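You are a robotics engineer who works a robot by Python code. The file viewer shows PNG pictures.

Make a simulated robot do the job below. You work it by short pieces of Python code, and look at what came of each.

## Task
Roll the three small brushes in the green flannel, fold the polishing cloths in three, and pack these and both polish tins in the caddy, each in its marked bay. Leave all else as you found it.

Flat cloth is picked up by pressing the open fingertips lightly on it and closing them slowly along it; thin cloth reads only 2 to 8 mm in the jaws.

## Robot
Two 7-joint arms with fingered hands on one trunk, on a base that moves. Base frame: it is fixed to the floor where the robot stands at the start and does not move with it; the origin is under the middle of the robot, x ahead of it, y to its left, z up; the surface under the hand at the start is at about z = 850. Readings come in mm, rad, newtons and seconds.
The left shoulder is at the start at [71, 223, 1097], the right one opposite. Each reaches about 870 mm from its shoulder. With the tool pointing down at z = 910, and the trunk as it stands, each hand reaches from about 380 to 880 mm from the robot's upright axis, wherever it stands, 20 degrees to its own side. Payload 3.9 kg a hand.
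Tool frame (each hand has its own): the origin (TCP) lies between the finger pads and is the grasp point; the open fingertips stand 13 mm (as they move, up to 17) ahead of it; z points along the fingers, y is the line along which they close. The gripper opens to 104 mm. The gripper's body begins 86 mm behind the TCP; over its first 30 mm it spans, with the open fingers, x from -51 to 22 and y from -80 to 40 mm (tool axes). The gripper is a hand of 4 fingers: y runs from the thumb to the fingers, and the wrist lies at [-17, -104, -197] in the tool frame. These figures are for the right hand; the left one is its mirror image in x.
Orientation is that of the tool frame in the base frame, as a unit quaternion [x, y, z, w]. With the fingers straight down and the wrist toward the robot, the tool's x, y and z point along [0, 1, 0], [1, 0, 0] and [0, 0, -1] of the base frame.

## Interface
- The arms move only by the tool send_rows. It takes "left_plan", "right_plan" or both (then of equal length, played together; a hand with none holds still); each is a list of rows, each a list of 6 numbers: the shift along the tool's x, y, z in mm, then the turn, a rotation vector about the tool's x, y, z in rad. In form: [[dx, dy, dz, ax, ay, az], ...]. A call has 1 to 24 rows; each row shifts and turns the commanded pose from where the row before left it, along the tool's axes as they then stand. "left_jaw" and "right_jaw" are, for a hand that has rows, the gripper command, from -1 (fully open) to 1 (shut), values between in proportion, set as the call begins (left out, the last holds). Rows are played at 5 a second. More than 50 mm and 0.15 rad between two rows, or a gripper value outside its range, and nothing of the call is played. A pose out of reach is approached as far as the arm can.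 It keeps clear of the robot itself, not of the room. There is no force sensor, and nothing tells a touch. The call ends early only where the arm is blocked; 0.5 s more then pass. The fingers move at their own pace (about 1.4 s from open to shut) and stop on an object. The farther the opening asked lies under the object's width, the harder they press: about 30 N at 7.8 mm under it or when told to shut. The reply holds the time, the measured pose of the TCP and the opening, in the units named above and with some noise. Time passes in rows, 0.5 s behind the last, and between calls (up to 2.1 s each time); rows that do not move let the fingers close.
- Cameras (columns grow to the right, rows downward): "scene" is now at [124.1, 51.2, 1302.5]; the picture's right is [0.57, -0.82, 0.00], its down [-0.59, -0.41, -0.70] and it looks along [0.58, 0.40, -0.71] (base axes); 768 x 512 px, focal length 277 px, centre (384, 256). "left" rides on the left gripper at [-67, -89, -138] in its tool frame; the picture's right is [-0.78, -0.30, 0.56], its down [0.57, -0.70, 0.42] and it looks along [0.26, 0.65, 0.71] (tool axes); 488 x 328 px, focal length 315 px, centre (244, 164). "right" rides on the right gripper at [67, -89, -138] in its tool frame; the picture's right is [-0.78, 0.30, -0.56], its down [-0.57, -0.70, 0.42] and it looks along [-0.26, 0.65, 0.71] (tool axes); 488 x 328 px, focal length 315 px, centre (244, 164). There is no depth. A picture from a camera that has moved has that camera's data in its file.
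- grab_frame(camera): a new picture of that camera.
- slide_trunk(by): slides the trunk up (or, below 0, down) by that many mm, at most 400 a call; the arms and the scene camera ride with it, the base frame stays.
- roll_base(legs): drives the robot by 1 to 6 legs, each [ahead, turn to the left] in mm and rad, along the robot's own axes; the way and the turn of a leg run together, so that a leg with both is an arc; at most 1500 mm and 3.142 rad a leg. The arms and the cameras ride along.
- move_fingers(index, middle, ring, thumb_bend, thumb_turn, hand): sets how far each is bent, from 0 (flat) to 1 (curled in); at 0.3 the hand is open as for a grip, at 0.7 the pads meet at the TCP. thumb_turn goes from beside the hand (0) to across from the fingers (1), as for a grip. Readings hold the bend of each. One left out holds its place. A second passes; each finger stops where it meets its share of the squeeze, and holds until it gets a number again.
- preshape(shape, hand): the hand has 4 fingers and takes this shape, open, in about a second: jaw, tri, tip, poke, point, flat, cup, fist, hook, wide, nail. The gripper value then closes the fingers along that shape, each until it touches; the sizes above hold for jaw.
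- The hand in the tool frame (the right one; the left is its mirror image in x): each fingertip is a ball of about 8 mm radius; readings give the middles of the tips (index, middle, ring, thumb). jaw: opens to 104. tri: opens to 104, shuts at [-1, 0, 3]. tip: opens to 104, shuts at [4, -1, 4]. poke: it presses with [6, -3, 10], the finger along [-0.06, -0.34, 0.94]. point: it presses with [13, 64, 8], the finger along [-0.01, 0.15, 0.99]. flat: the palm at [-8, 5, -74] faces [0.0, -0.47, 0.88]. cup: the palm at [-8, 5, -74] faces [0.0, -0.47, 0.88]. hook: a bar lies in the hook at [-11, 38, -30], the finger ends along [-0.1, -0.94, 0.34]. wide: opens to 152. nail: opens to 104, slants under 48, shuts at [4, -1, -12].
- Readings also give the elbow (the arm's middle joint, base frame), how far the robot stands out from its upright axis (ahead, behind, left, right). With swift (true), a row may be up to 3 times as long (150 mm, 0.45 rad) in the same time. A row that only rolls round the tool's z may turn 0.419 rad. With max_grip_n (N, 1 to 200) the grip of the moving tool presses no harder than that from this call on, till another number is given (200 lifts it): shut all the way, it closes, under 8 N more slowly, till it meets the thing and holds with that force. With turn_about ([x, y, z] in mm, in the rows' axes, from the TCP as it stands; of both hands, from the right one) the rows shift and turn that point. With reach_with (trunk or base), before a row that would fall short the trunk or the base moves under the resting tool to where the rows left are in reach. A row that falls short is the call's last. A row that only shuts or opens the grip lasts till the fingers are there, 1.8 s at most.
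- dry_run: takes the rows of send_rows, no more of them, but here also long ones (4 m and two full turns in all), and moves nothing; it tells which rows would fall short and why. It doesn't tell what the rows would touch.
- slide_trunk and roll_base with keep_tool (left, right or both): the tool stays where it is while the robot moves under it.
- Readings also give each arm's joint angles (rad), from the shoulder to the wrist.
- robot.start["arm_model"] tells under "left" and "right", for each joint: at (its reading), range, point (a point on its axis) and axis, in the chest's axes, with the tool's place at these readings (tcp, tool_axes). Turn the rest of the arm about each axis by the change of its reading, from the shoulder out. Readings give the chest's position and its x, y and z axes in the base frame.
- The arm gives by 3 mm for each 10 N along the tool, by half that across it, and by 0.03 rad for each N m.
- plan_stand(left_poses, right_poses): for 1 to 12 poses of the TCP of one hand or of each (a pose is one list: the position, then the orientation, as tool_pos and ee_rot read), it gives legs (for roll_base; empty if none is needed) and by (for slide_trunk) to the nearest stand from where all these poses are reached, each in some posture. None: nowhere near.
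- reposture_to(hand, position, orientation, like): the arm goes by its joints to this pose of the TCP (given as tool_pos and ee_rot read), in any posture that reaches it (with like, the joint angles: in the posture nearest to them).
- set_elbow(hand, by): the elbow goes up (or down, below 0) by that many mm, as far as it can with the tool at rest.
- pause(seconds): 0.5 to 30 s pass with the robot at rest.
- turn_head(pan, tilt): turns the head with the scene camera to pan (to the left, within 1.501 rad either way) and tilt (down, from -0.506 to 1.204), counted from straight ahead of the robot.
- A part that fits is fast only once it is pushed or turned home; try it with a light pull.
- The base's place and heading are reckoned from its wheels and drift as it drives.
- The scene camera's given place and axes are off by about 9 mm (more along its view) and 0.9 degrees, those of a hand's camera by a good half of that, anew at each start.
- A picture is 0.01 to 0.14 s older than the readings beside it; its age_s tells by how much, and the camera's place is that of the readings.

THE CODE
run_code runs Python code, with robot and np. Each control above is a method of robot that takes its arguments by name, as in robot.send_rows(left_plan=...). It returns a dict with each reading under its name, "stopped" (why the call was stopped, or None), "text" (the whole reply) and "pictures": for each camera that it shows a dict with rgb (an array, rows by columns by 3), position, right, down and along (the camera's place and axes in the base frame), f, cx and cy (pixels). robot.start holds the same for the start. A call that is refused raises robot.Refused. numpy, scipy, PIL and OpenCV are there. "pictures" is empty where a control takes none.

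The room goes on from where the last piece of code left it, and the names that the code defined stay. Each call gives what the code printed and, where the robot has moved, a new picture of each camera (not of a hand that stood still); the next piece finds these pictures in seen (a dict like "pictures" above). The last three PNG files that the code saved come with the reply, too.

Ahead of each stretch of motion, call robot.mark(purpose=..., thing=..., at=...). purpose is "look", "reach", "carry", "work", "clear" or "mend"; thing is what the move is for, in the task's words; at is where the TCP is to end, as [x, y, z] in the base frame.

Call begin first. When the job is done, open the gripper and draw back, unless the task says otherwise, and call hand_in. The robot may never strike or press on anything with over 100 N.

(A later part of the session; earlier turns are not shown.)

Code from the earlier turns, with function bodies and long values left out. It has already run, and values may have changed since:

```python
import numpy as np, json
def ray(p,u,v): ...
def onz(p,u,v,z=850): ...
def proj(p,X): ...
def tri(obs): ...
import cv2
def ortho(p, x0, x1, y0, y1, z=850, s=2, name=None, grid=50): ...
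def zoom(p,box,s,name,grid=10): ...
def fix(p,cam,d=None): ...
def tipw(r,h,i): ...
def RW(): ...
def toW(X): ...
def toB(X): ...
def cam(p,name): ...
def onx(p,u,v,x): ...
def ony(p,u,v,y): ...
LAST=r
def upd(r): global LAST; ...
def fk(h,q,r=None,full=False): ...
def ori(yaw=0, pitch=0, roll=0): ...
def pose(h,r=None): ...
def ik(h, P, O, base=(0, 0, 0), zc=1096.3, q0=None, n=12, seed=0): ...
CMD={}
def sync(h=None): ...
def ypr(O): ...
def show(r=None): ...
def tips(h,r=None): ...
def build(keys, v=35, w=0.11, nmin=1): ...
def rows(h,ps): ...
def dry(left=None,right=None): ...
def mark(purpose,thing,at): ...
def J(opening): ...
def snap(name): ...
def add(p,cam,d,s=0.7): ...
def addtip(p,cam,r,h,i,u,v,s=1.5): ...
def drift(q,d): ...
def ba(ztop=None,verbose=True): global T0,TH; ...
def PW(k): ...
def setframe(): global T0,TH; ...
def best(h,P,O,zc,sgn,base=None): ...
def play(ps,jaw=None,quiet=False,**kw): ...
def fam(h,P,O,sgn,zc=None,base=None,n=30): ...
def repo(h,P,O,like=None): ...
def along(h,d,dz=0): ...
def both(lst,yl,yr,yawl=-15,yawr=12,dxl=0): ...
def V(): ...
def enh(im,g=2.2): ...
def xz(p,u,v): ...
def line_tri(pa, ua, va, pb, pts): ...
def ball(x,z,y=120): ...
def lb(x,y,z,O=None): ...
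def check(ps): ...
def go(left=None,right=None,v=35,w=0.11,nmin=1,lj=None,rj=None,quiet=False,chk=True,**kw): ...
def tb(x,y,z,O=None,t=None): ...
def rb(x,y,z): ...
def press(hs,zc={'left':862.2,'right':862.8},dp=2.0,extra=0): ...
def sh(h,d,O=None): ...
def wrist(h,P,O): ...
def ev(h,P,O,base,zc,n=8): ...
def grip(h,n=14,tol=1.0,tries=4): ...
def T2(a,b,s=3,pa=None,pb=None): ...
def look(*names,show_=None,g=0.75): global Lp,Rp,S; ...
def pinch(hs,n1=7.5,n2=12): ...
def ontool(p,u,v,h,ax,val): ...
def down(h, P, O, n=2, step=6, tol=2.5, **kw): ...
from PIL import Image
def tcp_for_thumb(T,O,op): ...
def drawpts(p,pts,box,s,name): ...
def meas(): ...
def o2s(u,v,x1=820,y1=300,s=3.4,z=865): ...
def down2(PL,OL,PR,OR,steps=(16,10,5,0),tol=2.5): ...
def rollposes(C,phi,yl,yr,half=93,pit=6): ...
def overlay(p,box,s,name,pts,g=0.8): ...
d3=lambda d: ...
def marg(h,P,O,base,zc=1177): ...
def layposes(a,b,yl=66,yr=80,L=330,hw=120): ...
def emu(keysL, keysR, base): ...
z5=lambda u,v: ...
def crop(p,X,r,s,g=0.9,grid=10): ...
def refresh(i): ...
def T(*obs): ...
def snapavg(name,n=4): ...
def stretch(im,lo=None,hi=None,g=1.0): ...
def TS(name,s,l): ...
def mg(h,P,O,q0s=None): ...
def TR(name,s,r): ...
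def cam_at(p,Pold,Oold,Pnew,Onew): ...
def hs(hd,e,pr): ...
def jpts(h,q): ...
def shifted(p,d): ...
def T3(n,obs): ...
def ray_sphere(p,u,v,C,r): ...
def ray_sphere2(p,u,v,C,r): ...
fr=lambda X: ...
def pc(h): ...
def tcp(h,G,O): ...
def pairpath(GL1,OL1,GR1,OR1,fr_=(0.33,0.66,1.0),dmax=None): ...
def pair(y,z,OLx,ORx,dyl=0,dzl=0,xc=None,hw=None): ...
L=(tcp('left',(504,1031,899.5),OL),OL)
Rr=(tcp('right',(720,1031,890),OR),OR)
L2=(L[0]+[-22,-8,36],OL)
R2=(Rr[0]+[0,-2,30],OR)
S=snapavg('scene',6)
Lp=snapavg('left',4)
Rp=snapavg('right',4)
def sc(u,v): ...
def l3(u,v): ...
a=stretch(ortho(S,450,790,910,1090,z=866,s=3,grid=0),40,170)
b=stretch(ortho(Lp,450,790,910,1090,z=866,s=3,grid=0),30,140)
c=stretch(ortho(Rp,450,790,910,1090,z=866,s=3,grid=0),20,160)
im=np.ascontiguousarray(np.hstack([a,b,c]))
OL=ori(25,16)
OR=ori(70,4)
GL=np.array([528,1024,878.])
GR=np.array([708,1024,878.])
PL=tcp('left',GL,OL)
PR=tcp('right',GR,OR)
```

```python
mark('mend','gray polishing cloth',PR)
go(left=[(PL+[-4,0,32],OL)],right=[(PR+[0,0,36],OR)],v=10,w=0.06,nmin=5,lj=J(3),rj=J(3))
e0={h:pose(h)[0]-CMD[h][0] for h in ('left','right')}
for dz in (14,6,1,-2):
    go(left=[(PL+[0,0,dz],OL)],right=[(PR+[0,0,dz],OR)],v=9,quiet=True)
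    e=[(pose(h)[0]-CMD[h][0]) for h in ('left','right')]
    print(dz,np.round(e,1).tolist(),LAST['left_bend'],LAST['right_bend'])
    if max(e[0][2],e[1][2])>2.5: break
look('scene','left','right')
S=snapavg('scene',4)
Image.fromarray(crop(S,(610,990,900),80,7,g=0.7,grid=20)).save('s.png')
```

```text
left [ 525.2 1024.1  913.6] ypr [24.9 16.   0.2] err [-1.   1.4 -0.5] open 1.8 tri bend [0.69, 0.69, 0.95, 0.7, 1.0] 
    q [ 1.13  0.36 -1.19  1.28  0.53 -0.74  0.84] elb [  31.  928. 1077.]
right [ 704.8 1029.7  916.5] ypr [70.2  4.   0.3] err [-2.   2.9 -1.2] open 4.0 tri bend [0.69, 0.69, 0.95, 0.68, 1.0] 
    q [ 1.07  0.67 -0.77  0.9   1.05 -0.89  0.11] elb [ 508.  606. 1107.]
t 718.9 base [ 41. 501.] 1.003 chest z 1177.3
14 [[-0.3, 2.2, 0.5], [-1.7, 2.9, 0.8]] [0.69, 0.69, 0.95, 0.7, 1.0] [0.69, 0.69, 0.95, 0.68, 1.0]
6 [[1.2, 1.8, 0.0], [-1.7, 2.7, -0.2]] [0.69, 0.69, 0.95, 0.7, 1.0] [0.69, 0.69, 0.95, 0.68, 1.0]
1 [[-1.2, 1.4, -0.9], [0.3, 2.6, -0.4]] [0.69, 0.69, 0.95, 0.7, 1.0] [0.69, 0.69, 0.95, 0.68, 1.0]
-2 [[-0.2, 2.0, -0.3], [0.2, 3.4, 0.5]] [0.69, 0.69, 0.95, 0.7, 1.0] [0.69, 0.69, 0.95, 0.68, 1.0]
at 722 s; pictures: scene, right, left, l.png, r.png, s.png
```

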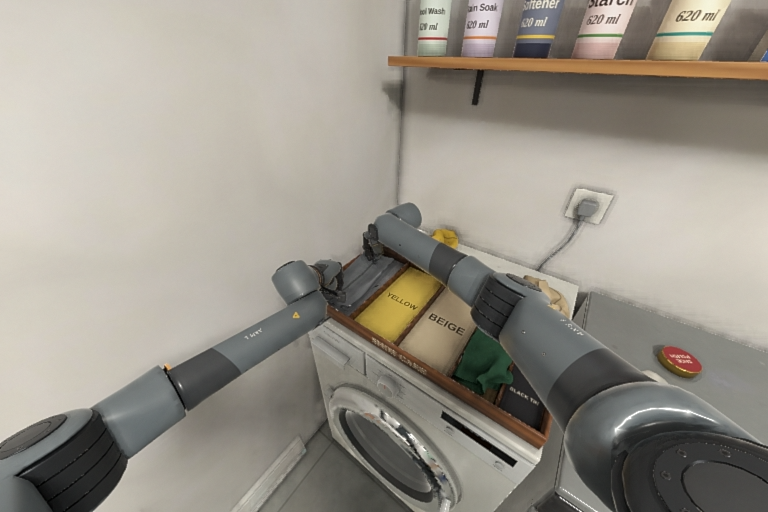

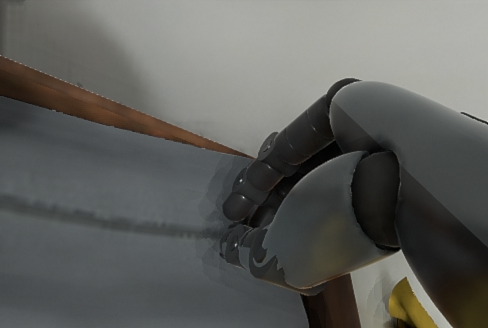

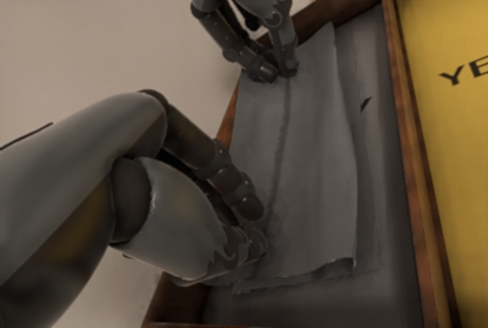

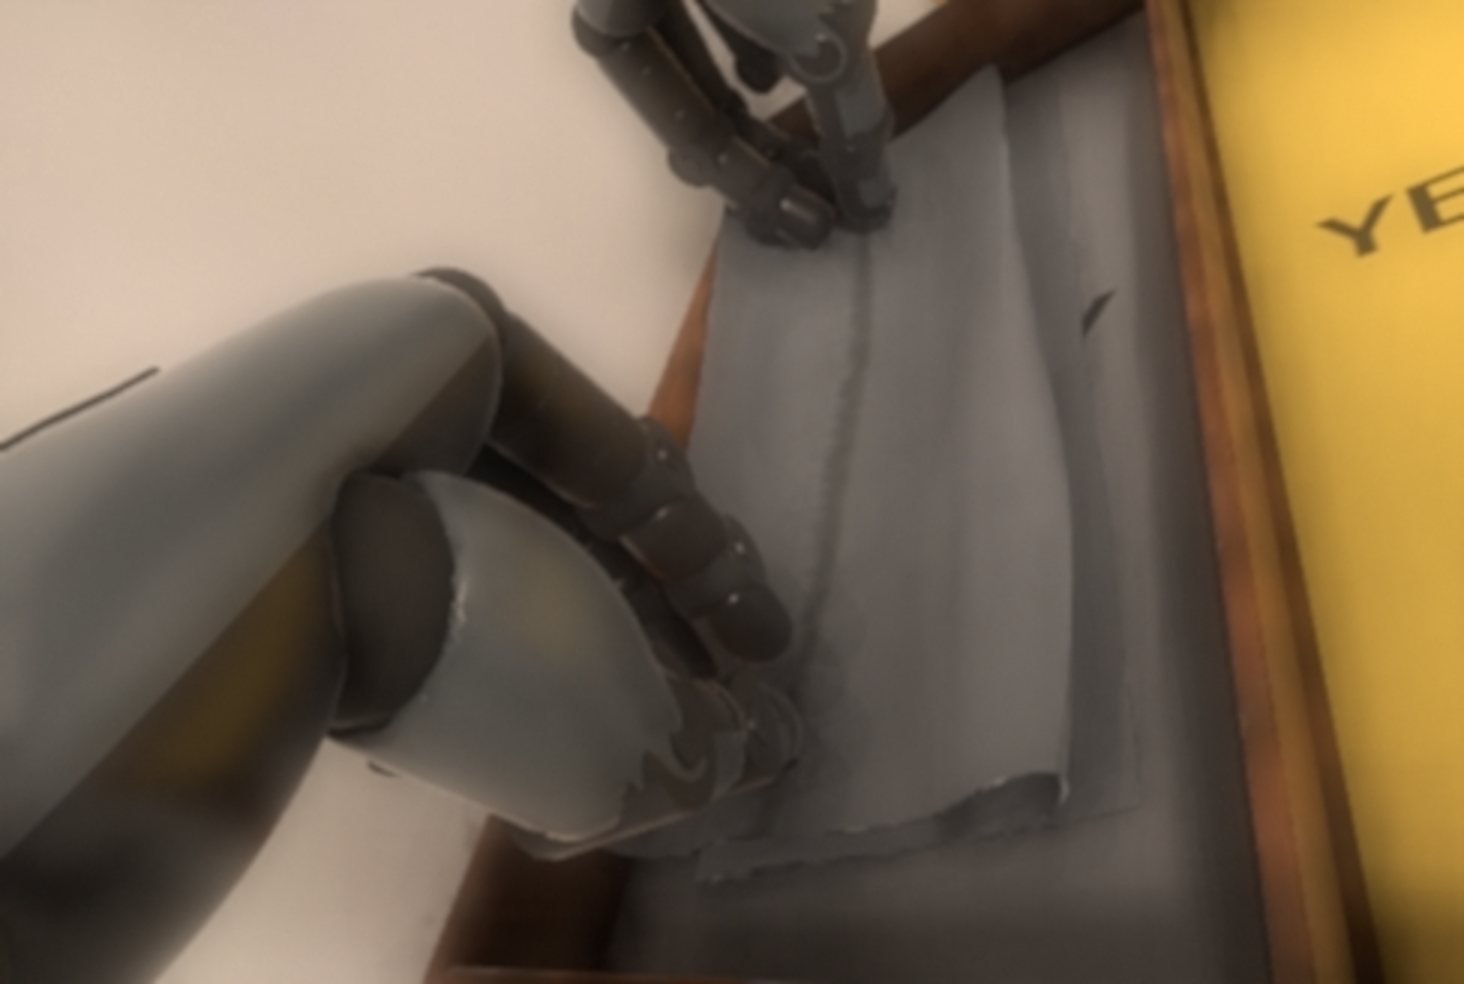

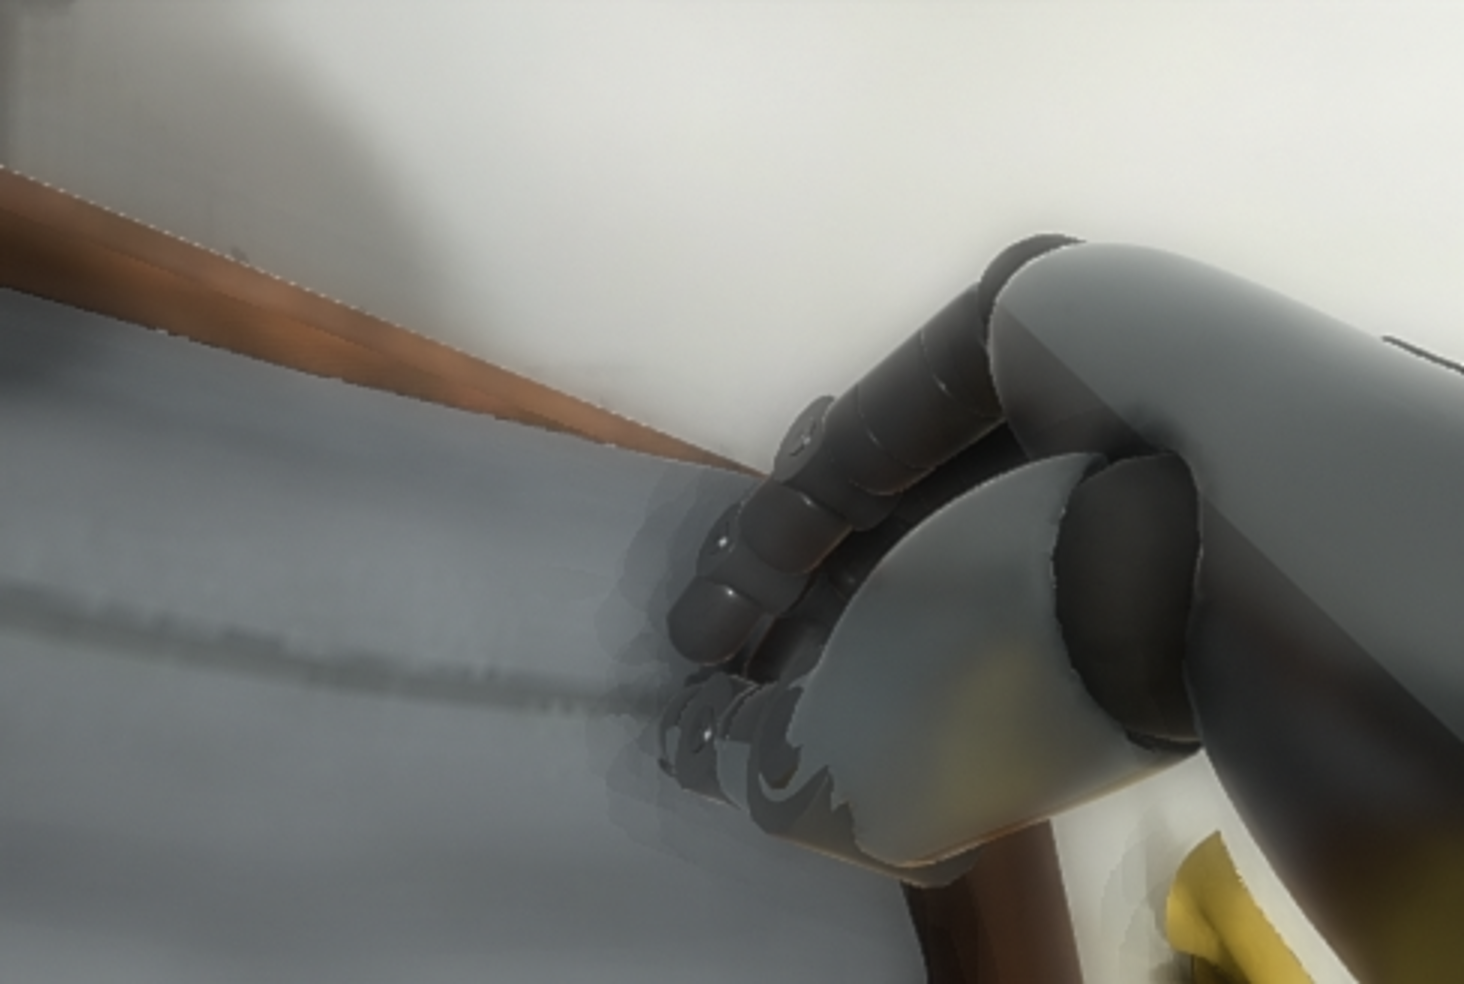

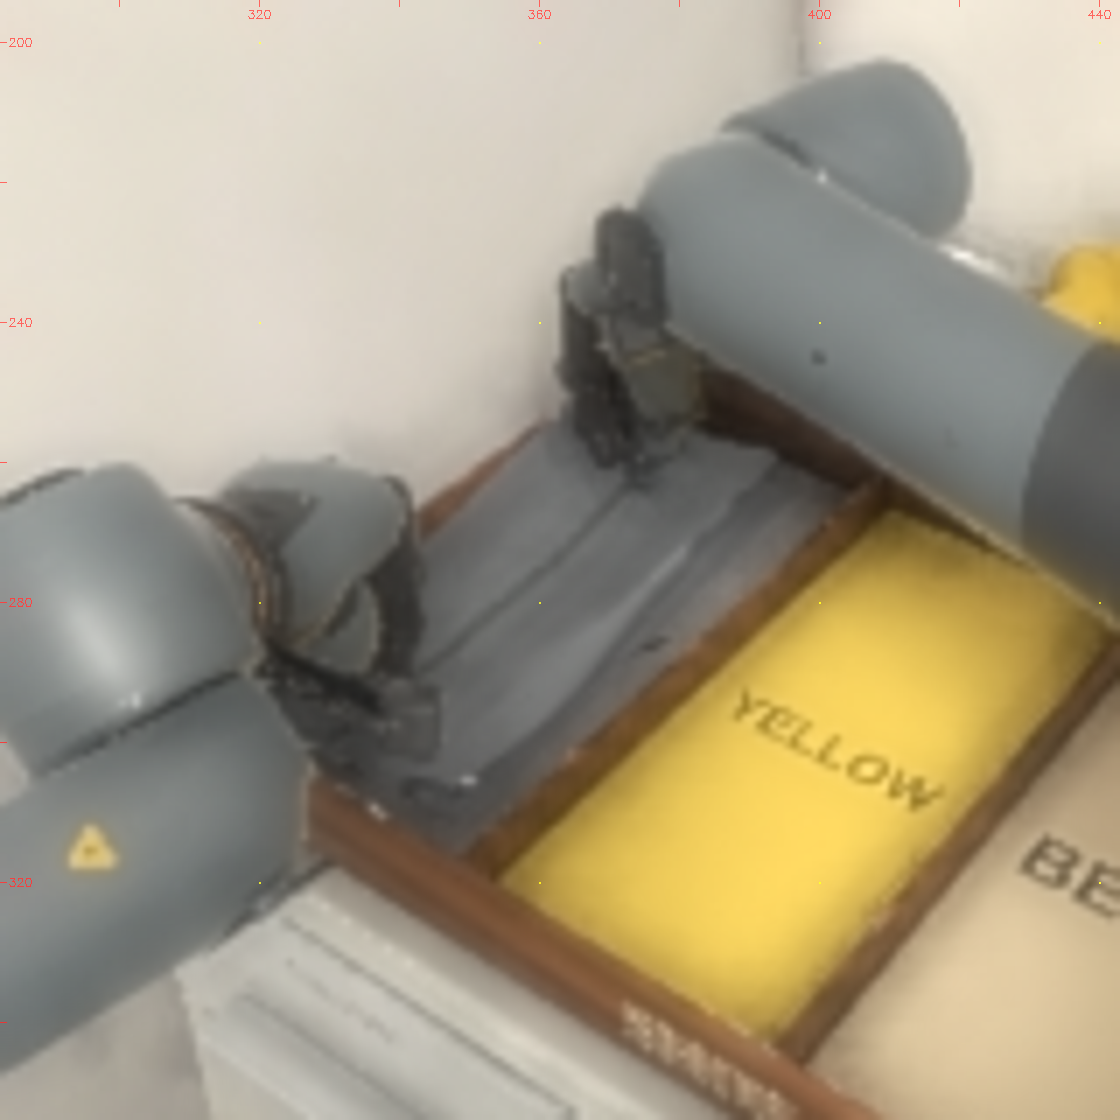

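```python
go(left=[(PL+[0,0,-6],OL)],right=[(PR+[0,0,-6],OR)],v=5)
go(left=[(PL+[0,-10,-6],OL)],right=[(PR+[0,-16,-6],OR)],v=5)
look('scene','left','right')
S=snapavg('scene',4)
Image.fromarray(crop(S,(610,990,900),80,7,g=0.7,grid=20)).save('s.png')
```

```text
left [ 530.7 1025.2  876.4] ypr [24.9 16.   0.2] err [0.6 2.4 0.3] open 1.8 tri bend [0.69, 0.69, 0.95, 0.7, 1.0] 
    q [ 1.09  0.3  -1.21  1.18  0.48 -0.67  0.85] elb [  40.  917. 1061.]
right [ 705.5 1029.8  877.2] ypr [70.3  4.1  0.2] err [-1.4  3.   1.5] open 4.0 tri bend [0.69, 0.69, 0.95, 0.68, 1.0] 
    q [ 1.05  0.61 -0.78  0.81  1.05 -0.81  0.07] elb [ 495.  611. 1093.]
t 723.0 base [ 41. 501.] 1.003 chest z 1177.3
left [ 528.9 1014.5  876. ] ypr [24.9 16.   0.2] err [-1.3  1.7 -0.1] open 1.8 tri bend [0.69, 0.69, 0.95, 0.7, 1.0] 
    q [ 1.08  0.3  -1.2   1.21  0.45 -0.69  0.87] elb [  37.  915. 1057.]
right [ 707.8 1013.8  876. ] ypr [70.2  4.1  0.2] err [1.  3.  0.3] open 4.0 tri bend [0.69, 0.69, 0.95, 0.68, 1.0] 
    q [ 0.98  0.68 -0.76  0.94  1.02 -0.83  0.12] elb [ 510.  588. 1081.]
t 724.5 base [ 41. 501.] 1.003 chest z 1177.3
at 724 s; pictures: scene, right, left, l.png, r.png, s.png
```

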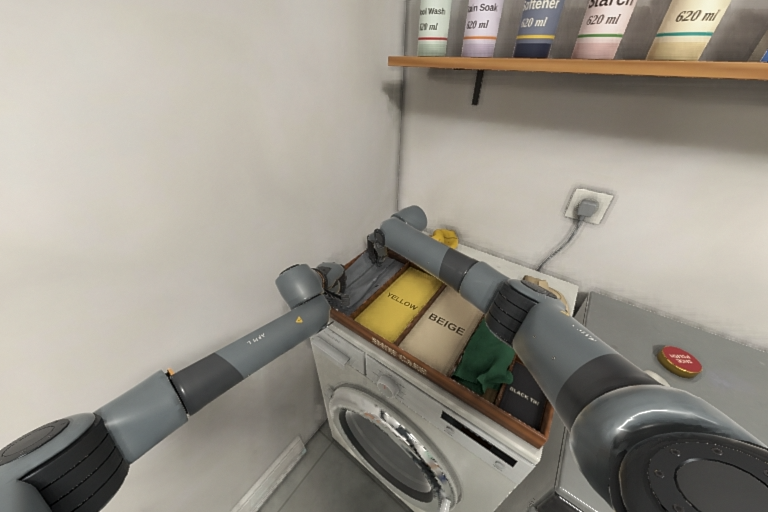

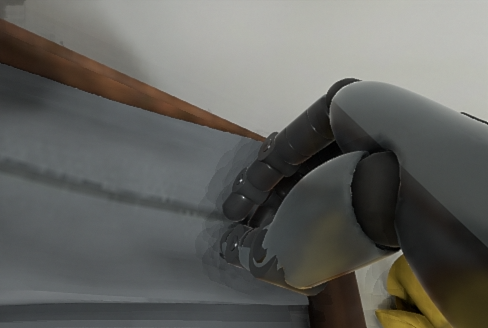

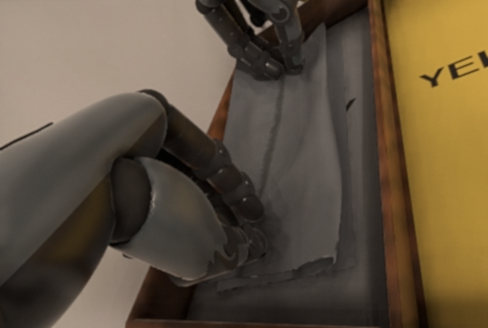

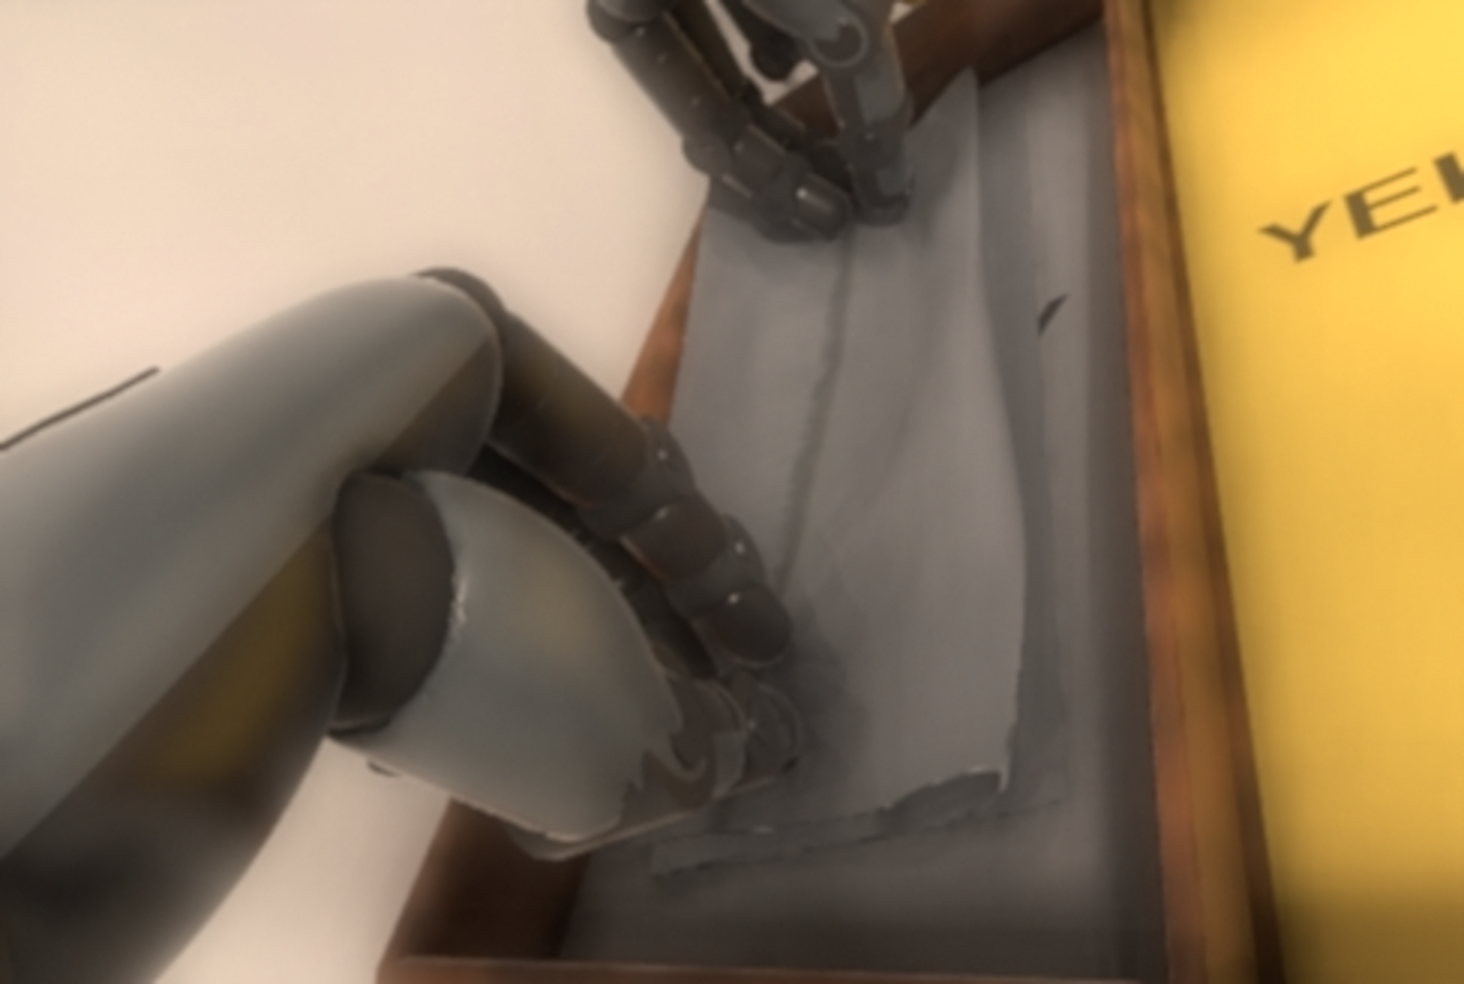

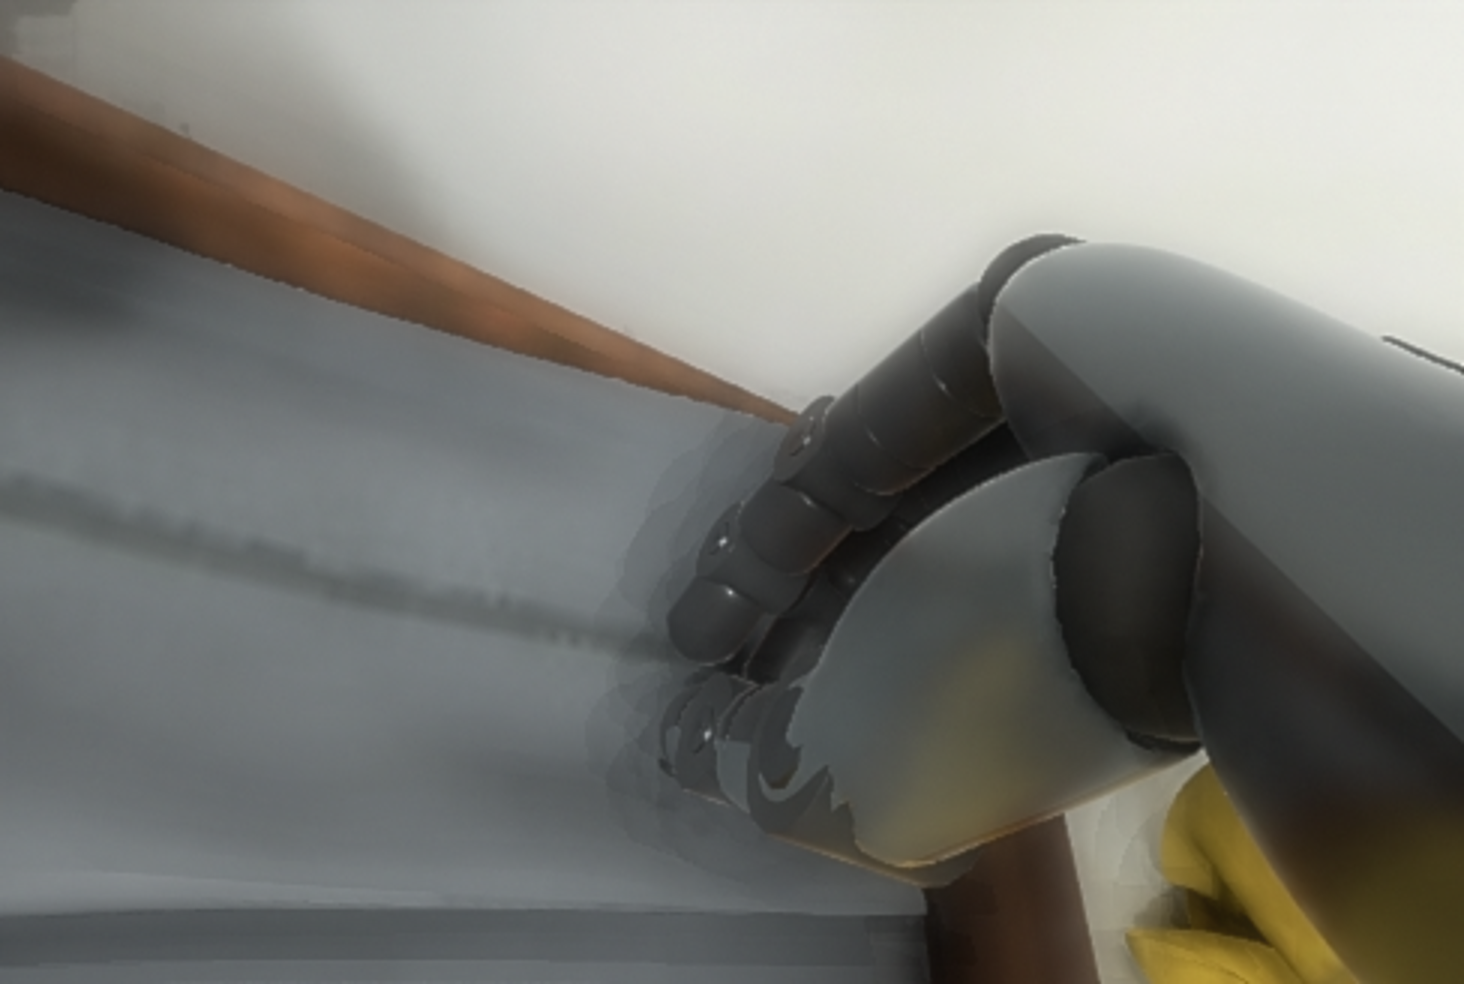

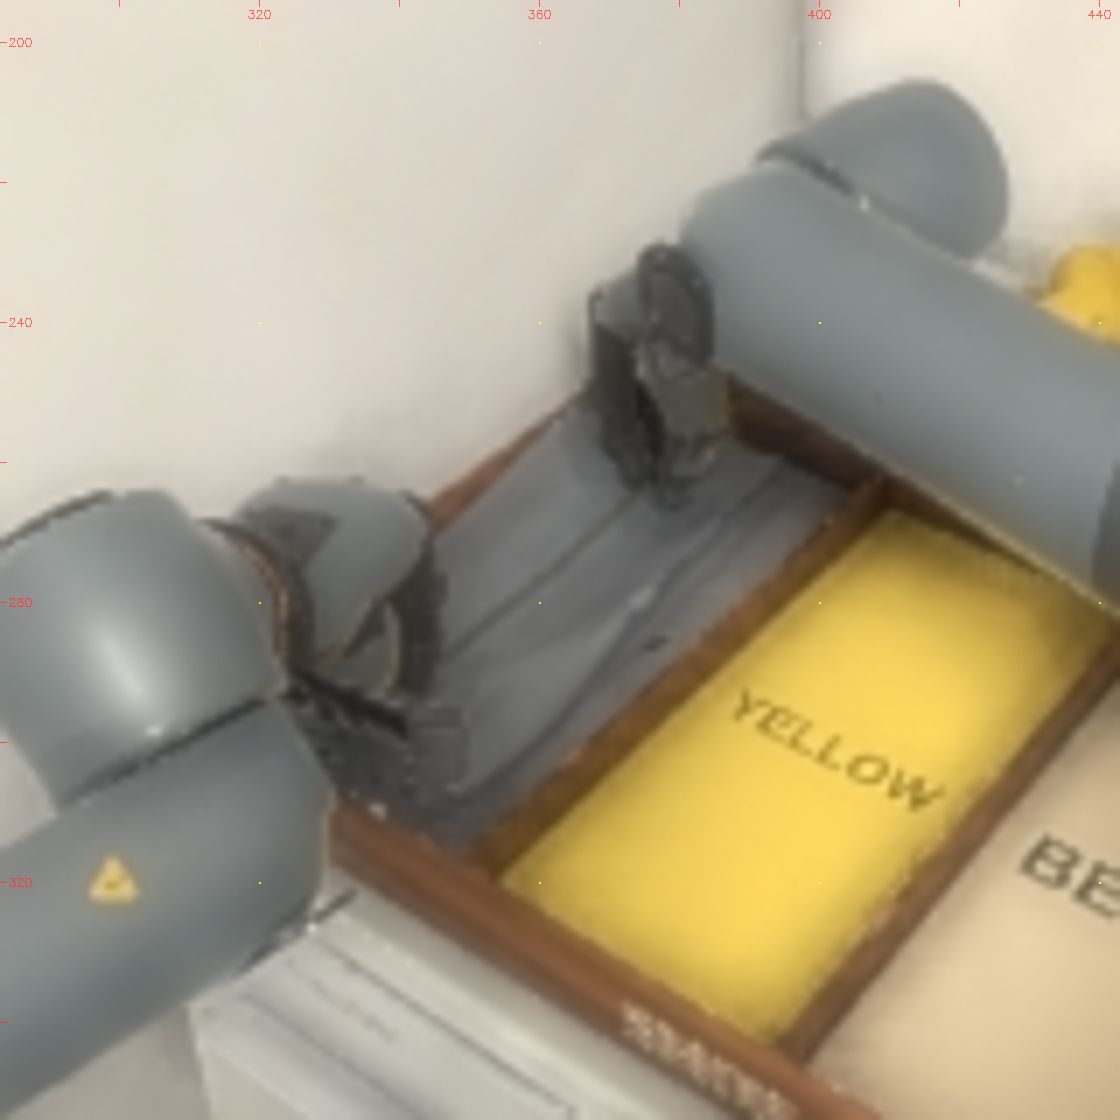

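```python
go(left=[(PL+[0,-10,-9],OL)],right=[(PR+[0,-16,-8.5],OR)],v=5)
go(left=[(PL+[0,-25,-9],OL)],right=[(PR+[0,-36,-8.5],OR)],v=5)
look('scene','left','right')
S=snapavg('scene',4)
Image.fromarray(crop(S,(610,990,900),80,7,g=0.7,grid=20)).save('s.png')
```

```text
left [ 529.3 1013.4  873.9] ypr [24.8 16.2  0.2] err [-0.8  0.6  0.8] open 2.0 tri bend [0.69, 0.69, 0.95, 0.7, 1.0] 
    q [ 1.07  0.29 -1.2   1.2   0.44 -0.69  0.87] elb [  34.  914. 1059.]
right [ 706.4 1012.8  874.6] ypr [70.3  4.1  0.3] err [-0.5  2.   1.4] open 4.0 tri bend [0.69, 0.69, 0.95, 0.68, 1.0] 
    q [ 0.98  0.68 -0.76  0.93  1.02 -0.83  0.11] elb [ 510.  591. 1081.]
t 725.1 base [ 41. 501.] 1.003 chest z 1178.8
left [ 529.7 1000.4  874.5] ypr [24.9 16.   0.2] err [-0.4  2.6  1.4] open 3.5 tri bend [0.69, 0.69, 0.95, 0.68, 1.0] 
    q [ 1.06  0.29 -1.2   1.24  0.41 -0.72  0.9 ] elb [  37.  913. 1052.]
right [706.  993.4 874.5] ypr [70.2  4.1  0.2] err [-0.9  2.6  1.3] open 4.0 tri bend [0.69, 0.69, 0.95, 0.68, 1.0] 
    q [ 0.92  0.76 -0.78  1.07  1.02 -0.83  0.17] elb [ 524.  564. 1077.]
t 726.4 base [ 41. 501.] 1.003 chest z 1178.4
at 726 s; pictures: scene, right, left, l.png, r.png, s.png
```

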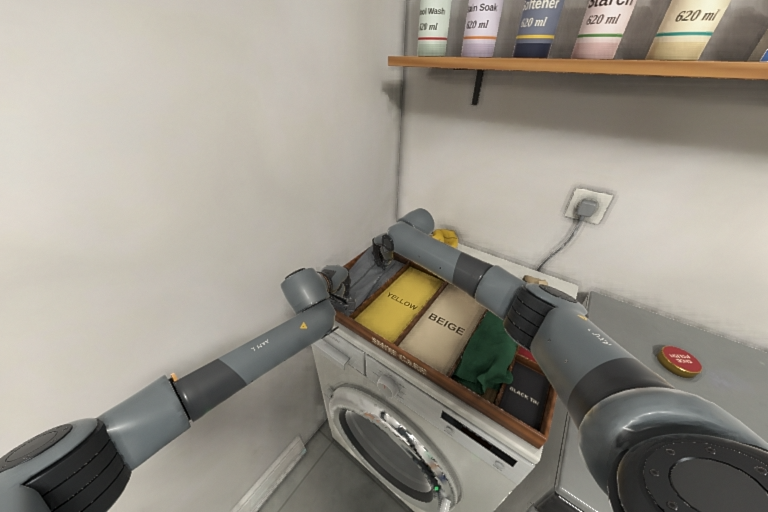

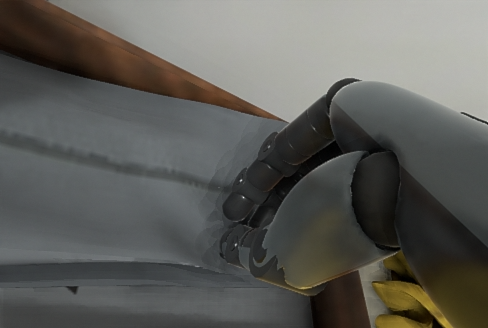

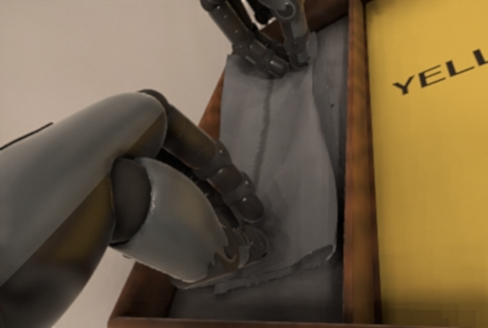

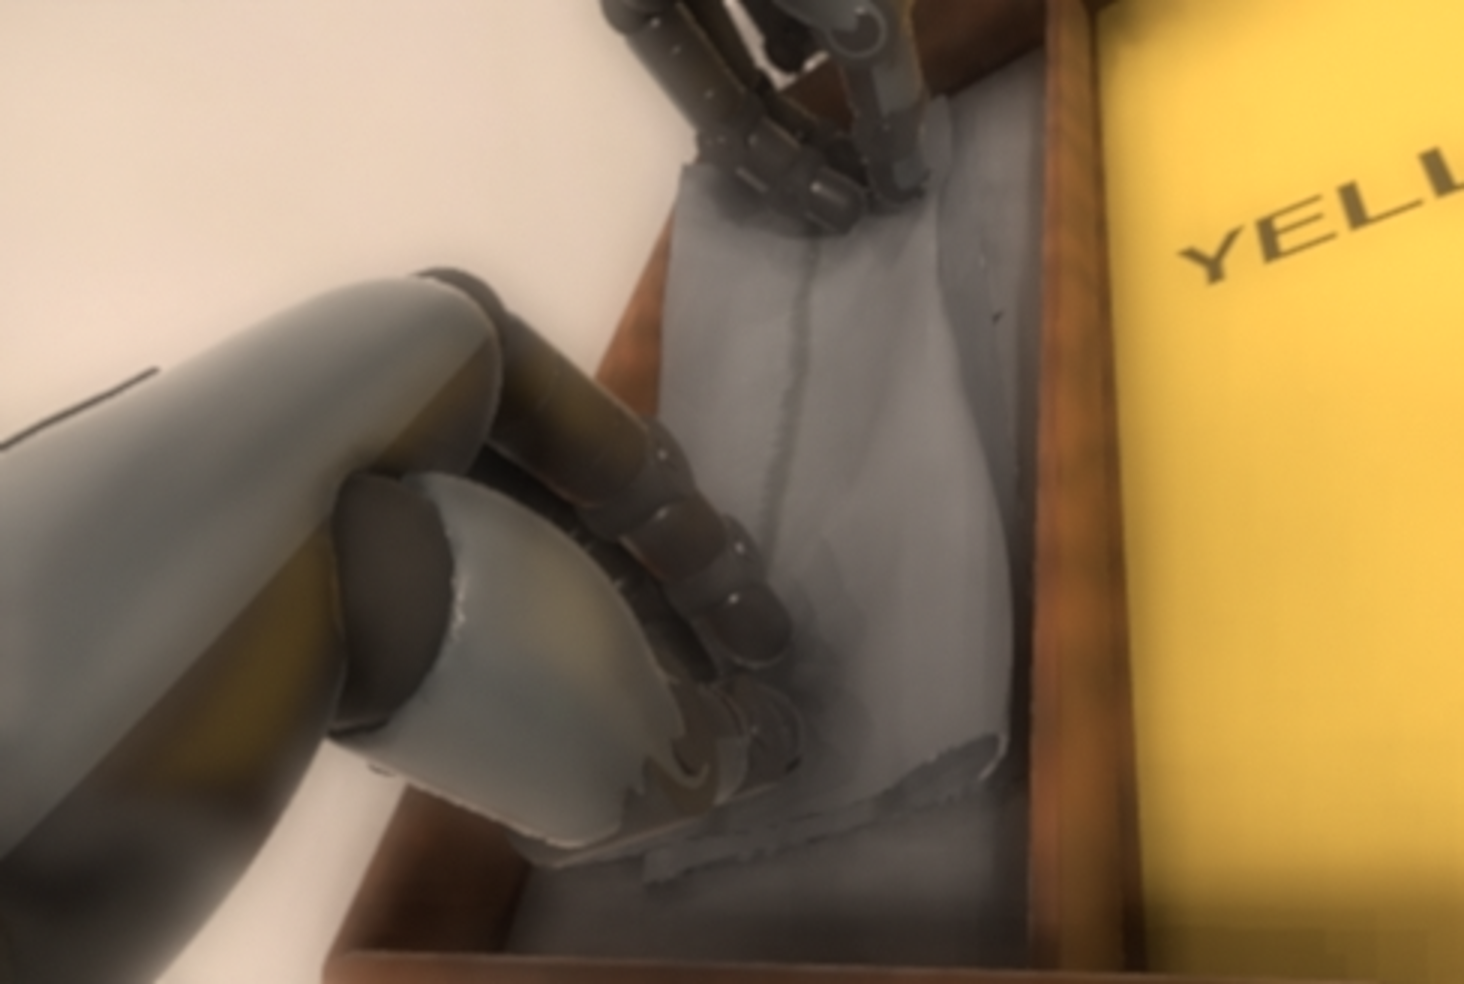

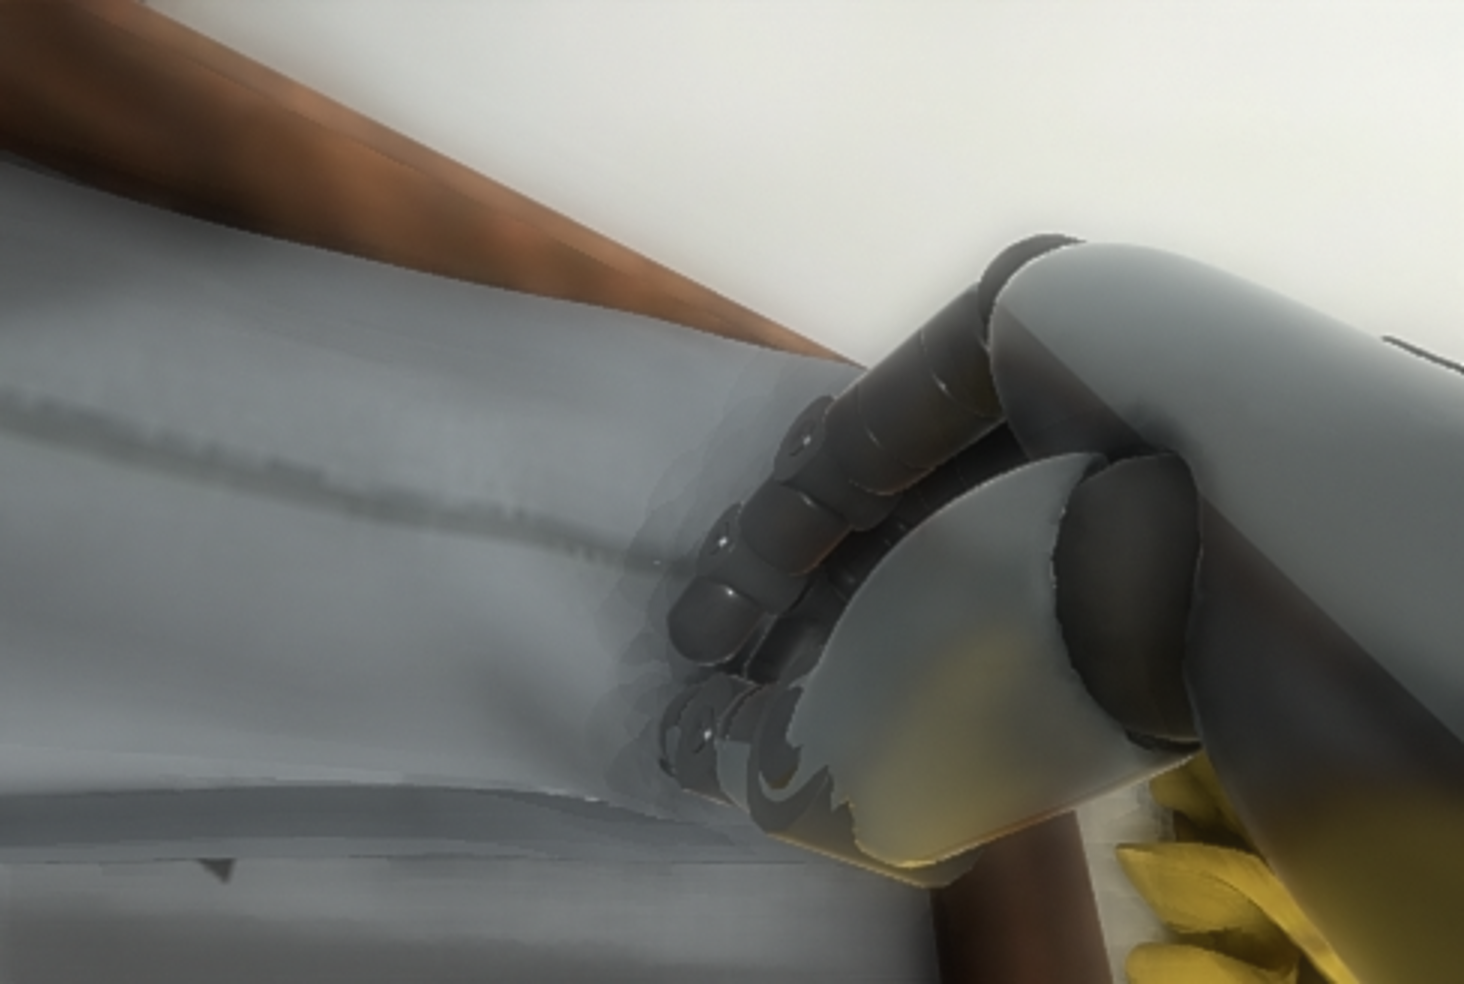

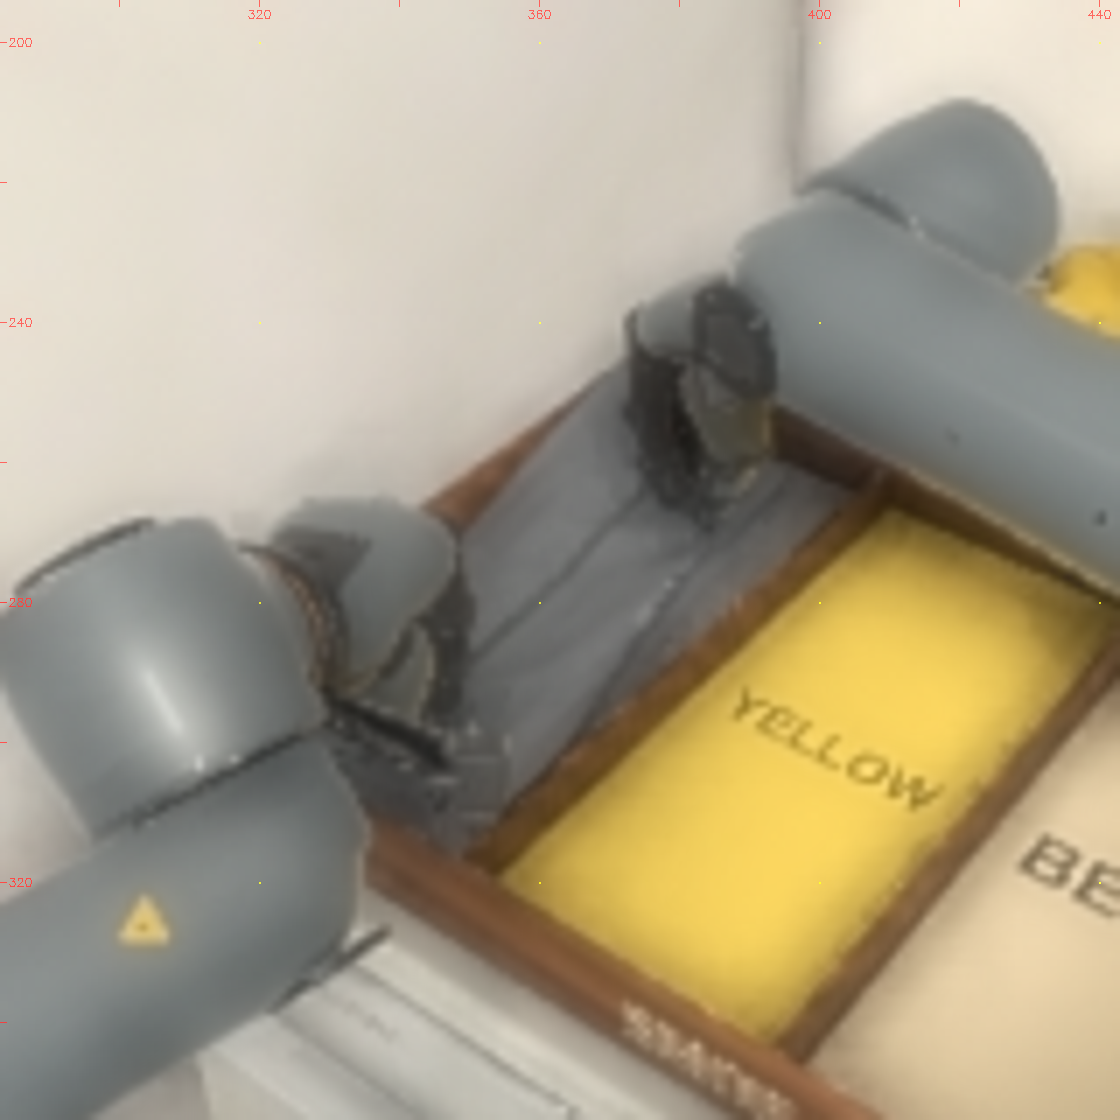

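```python
S=snapavg('scene',6); Lp=snapavg('left',4); Rp=snapavg('right',4)
def triple(x0,x1,y0,y1,ys,z=866,rng=((40,170),(30,140),(20,160))):
    ims=[stretch(ortho(p,x0,x1,y0,y1,z=z,s=3,grid=0),*r) for p,r in zip((S,Lp,Rp),rng)]
    im=np.ascontiguousarray(np.hstack(ims))
    for k in range(3):
        for y in ys:
            cx=int((y1-y)*3)+k*ims[0].shape[1]
            for r in range(0,im.shape[0],30): cv2.line(im,(cx,r),(cx,r+4),(255,255,0),1)
            cv2.putText(im,str(y),(cx+2,14),0,0.45,(255,255,0),1)
    for x in range(int(np.ceil(x0/50)*50),x1,50): cv2.putText(im,'-'+str(x),(0,int((x1-x)*3)+4),0,0.45,(255,255,0),1)
    Image.fromarray(im).save('o.png')
triple(450,790,910,1090,(950,1000,1050),z=864,rng=((40,170),(20,110),(20,140)))
```

```text
at 726 s; pictures: o.png
```

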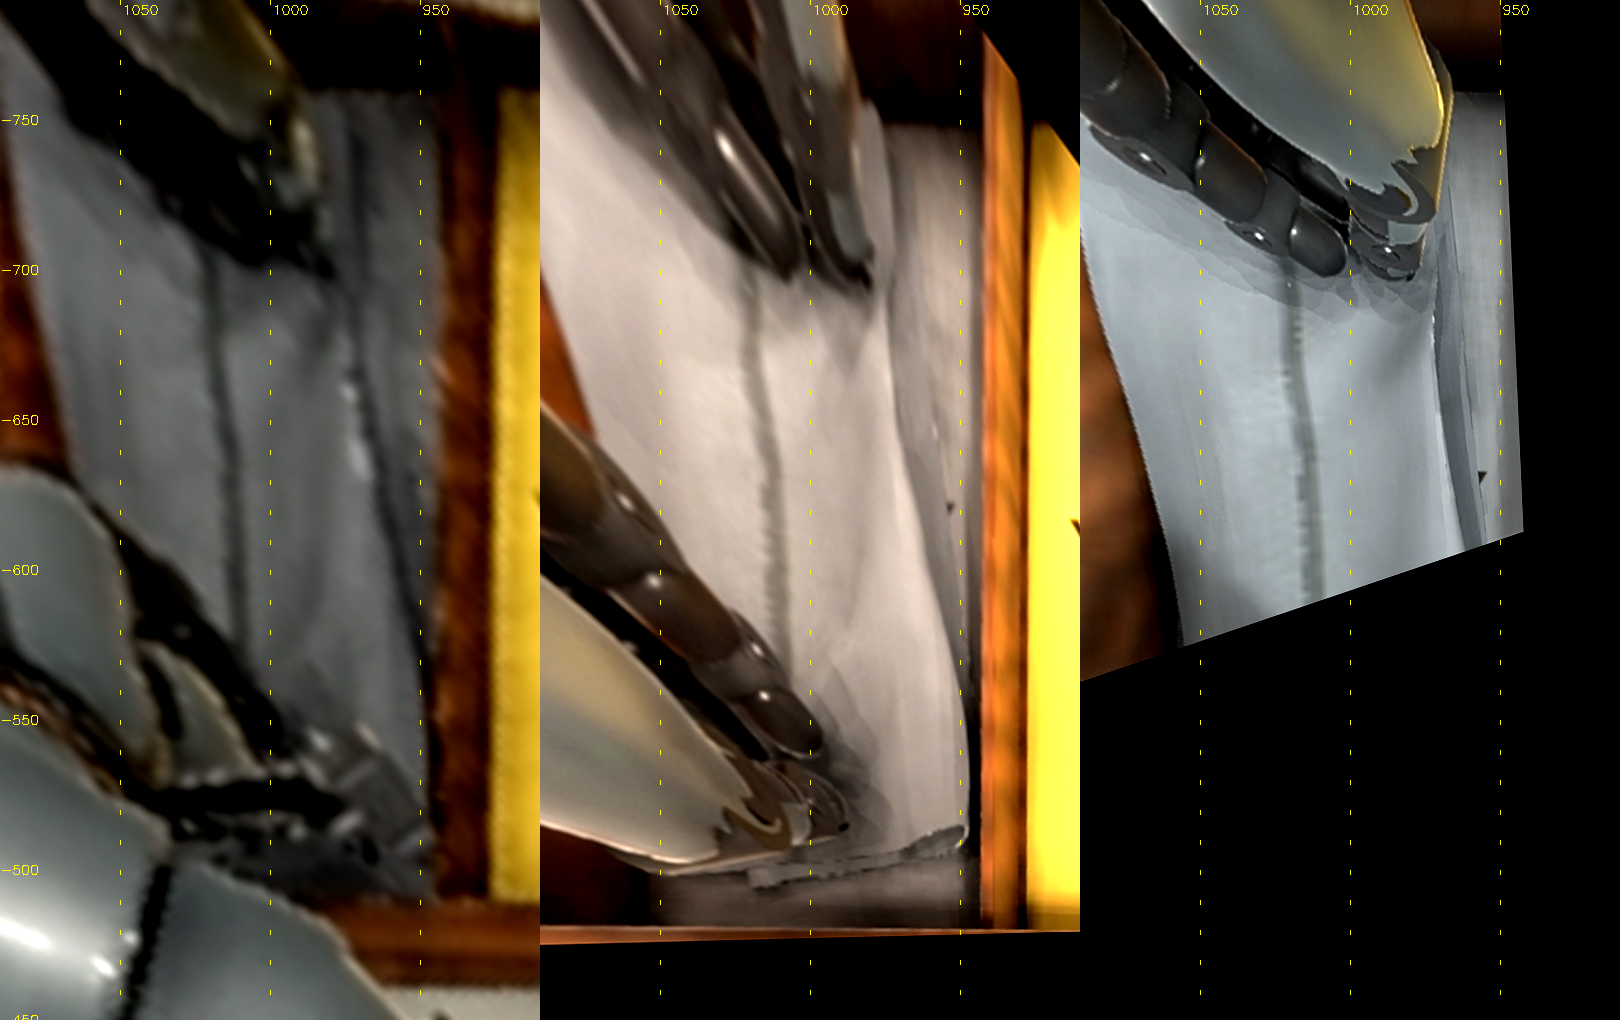

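```python
go(left=[(PL+[0,-27,-4.8],OL),(PL+[0,-62,-4.8],OL)],right=[(PR+[0,-38,-8],OR),(PR+[0,-58,-8],OR)],v=6)
look('scene','left','right')
S=snapavg('scene',4)
triple(450,790,910,1090,(950,1000,1050),z=864,rng=((40,170),(20,110),(20,140)))
```

```text
left [530.9 962.6 876.6] ypr [24.9 16.   0.2] err [ 0.7  1.8 -0.7] open 2.5 tri bend [0.69, 0.69, 0.95, 0.69, 1.0] 
    q [ 1.03  0.28 -1.22  1.33  0.33 -0.79  0.98] elb [  35.  911. 1043.]
right [707.3 972.3 874.1] ypr [70.3  4.1  0.2] err [0.4 3.5 0.4] open 4.0 tri bend [0.69, 0.69, 0.95, 0.68, 1.0] 
    q [ 0.85  0.83 -0.75  1.19  1.01 -0.84  0.2 ] elb [ 530.  539. 1076.]
t 728.5 base [ 41. 501.] 1.003 chest z 1179.3
at 728 s; pictures: scene, right, left, l.png, r.png, o.png
```

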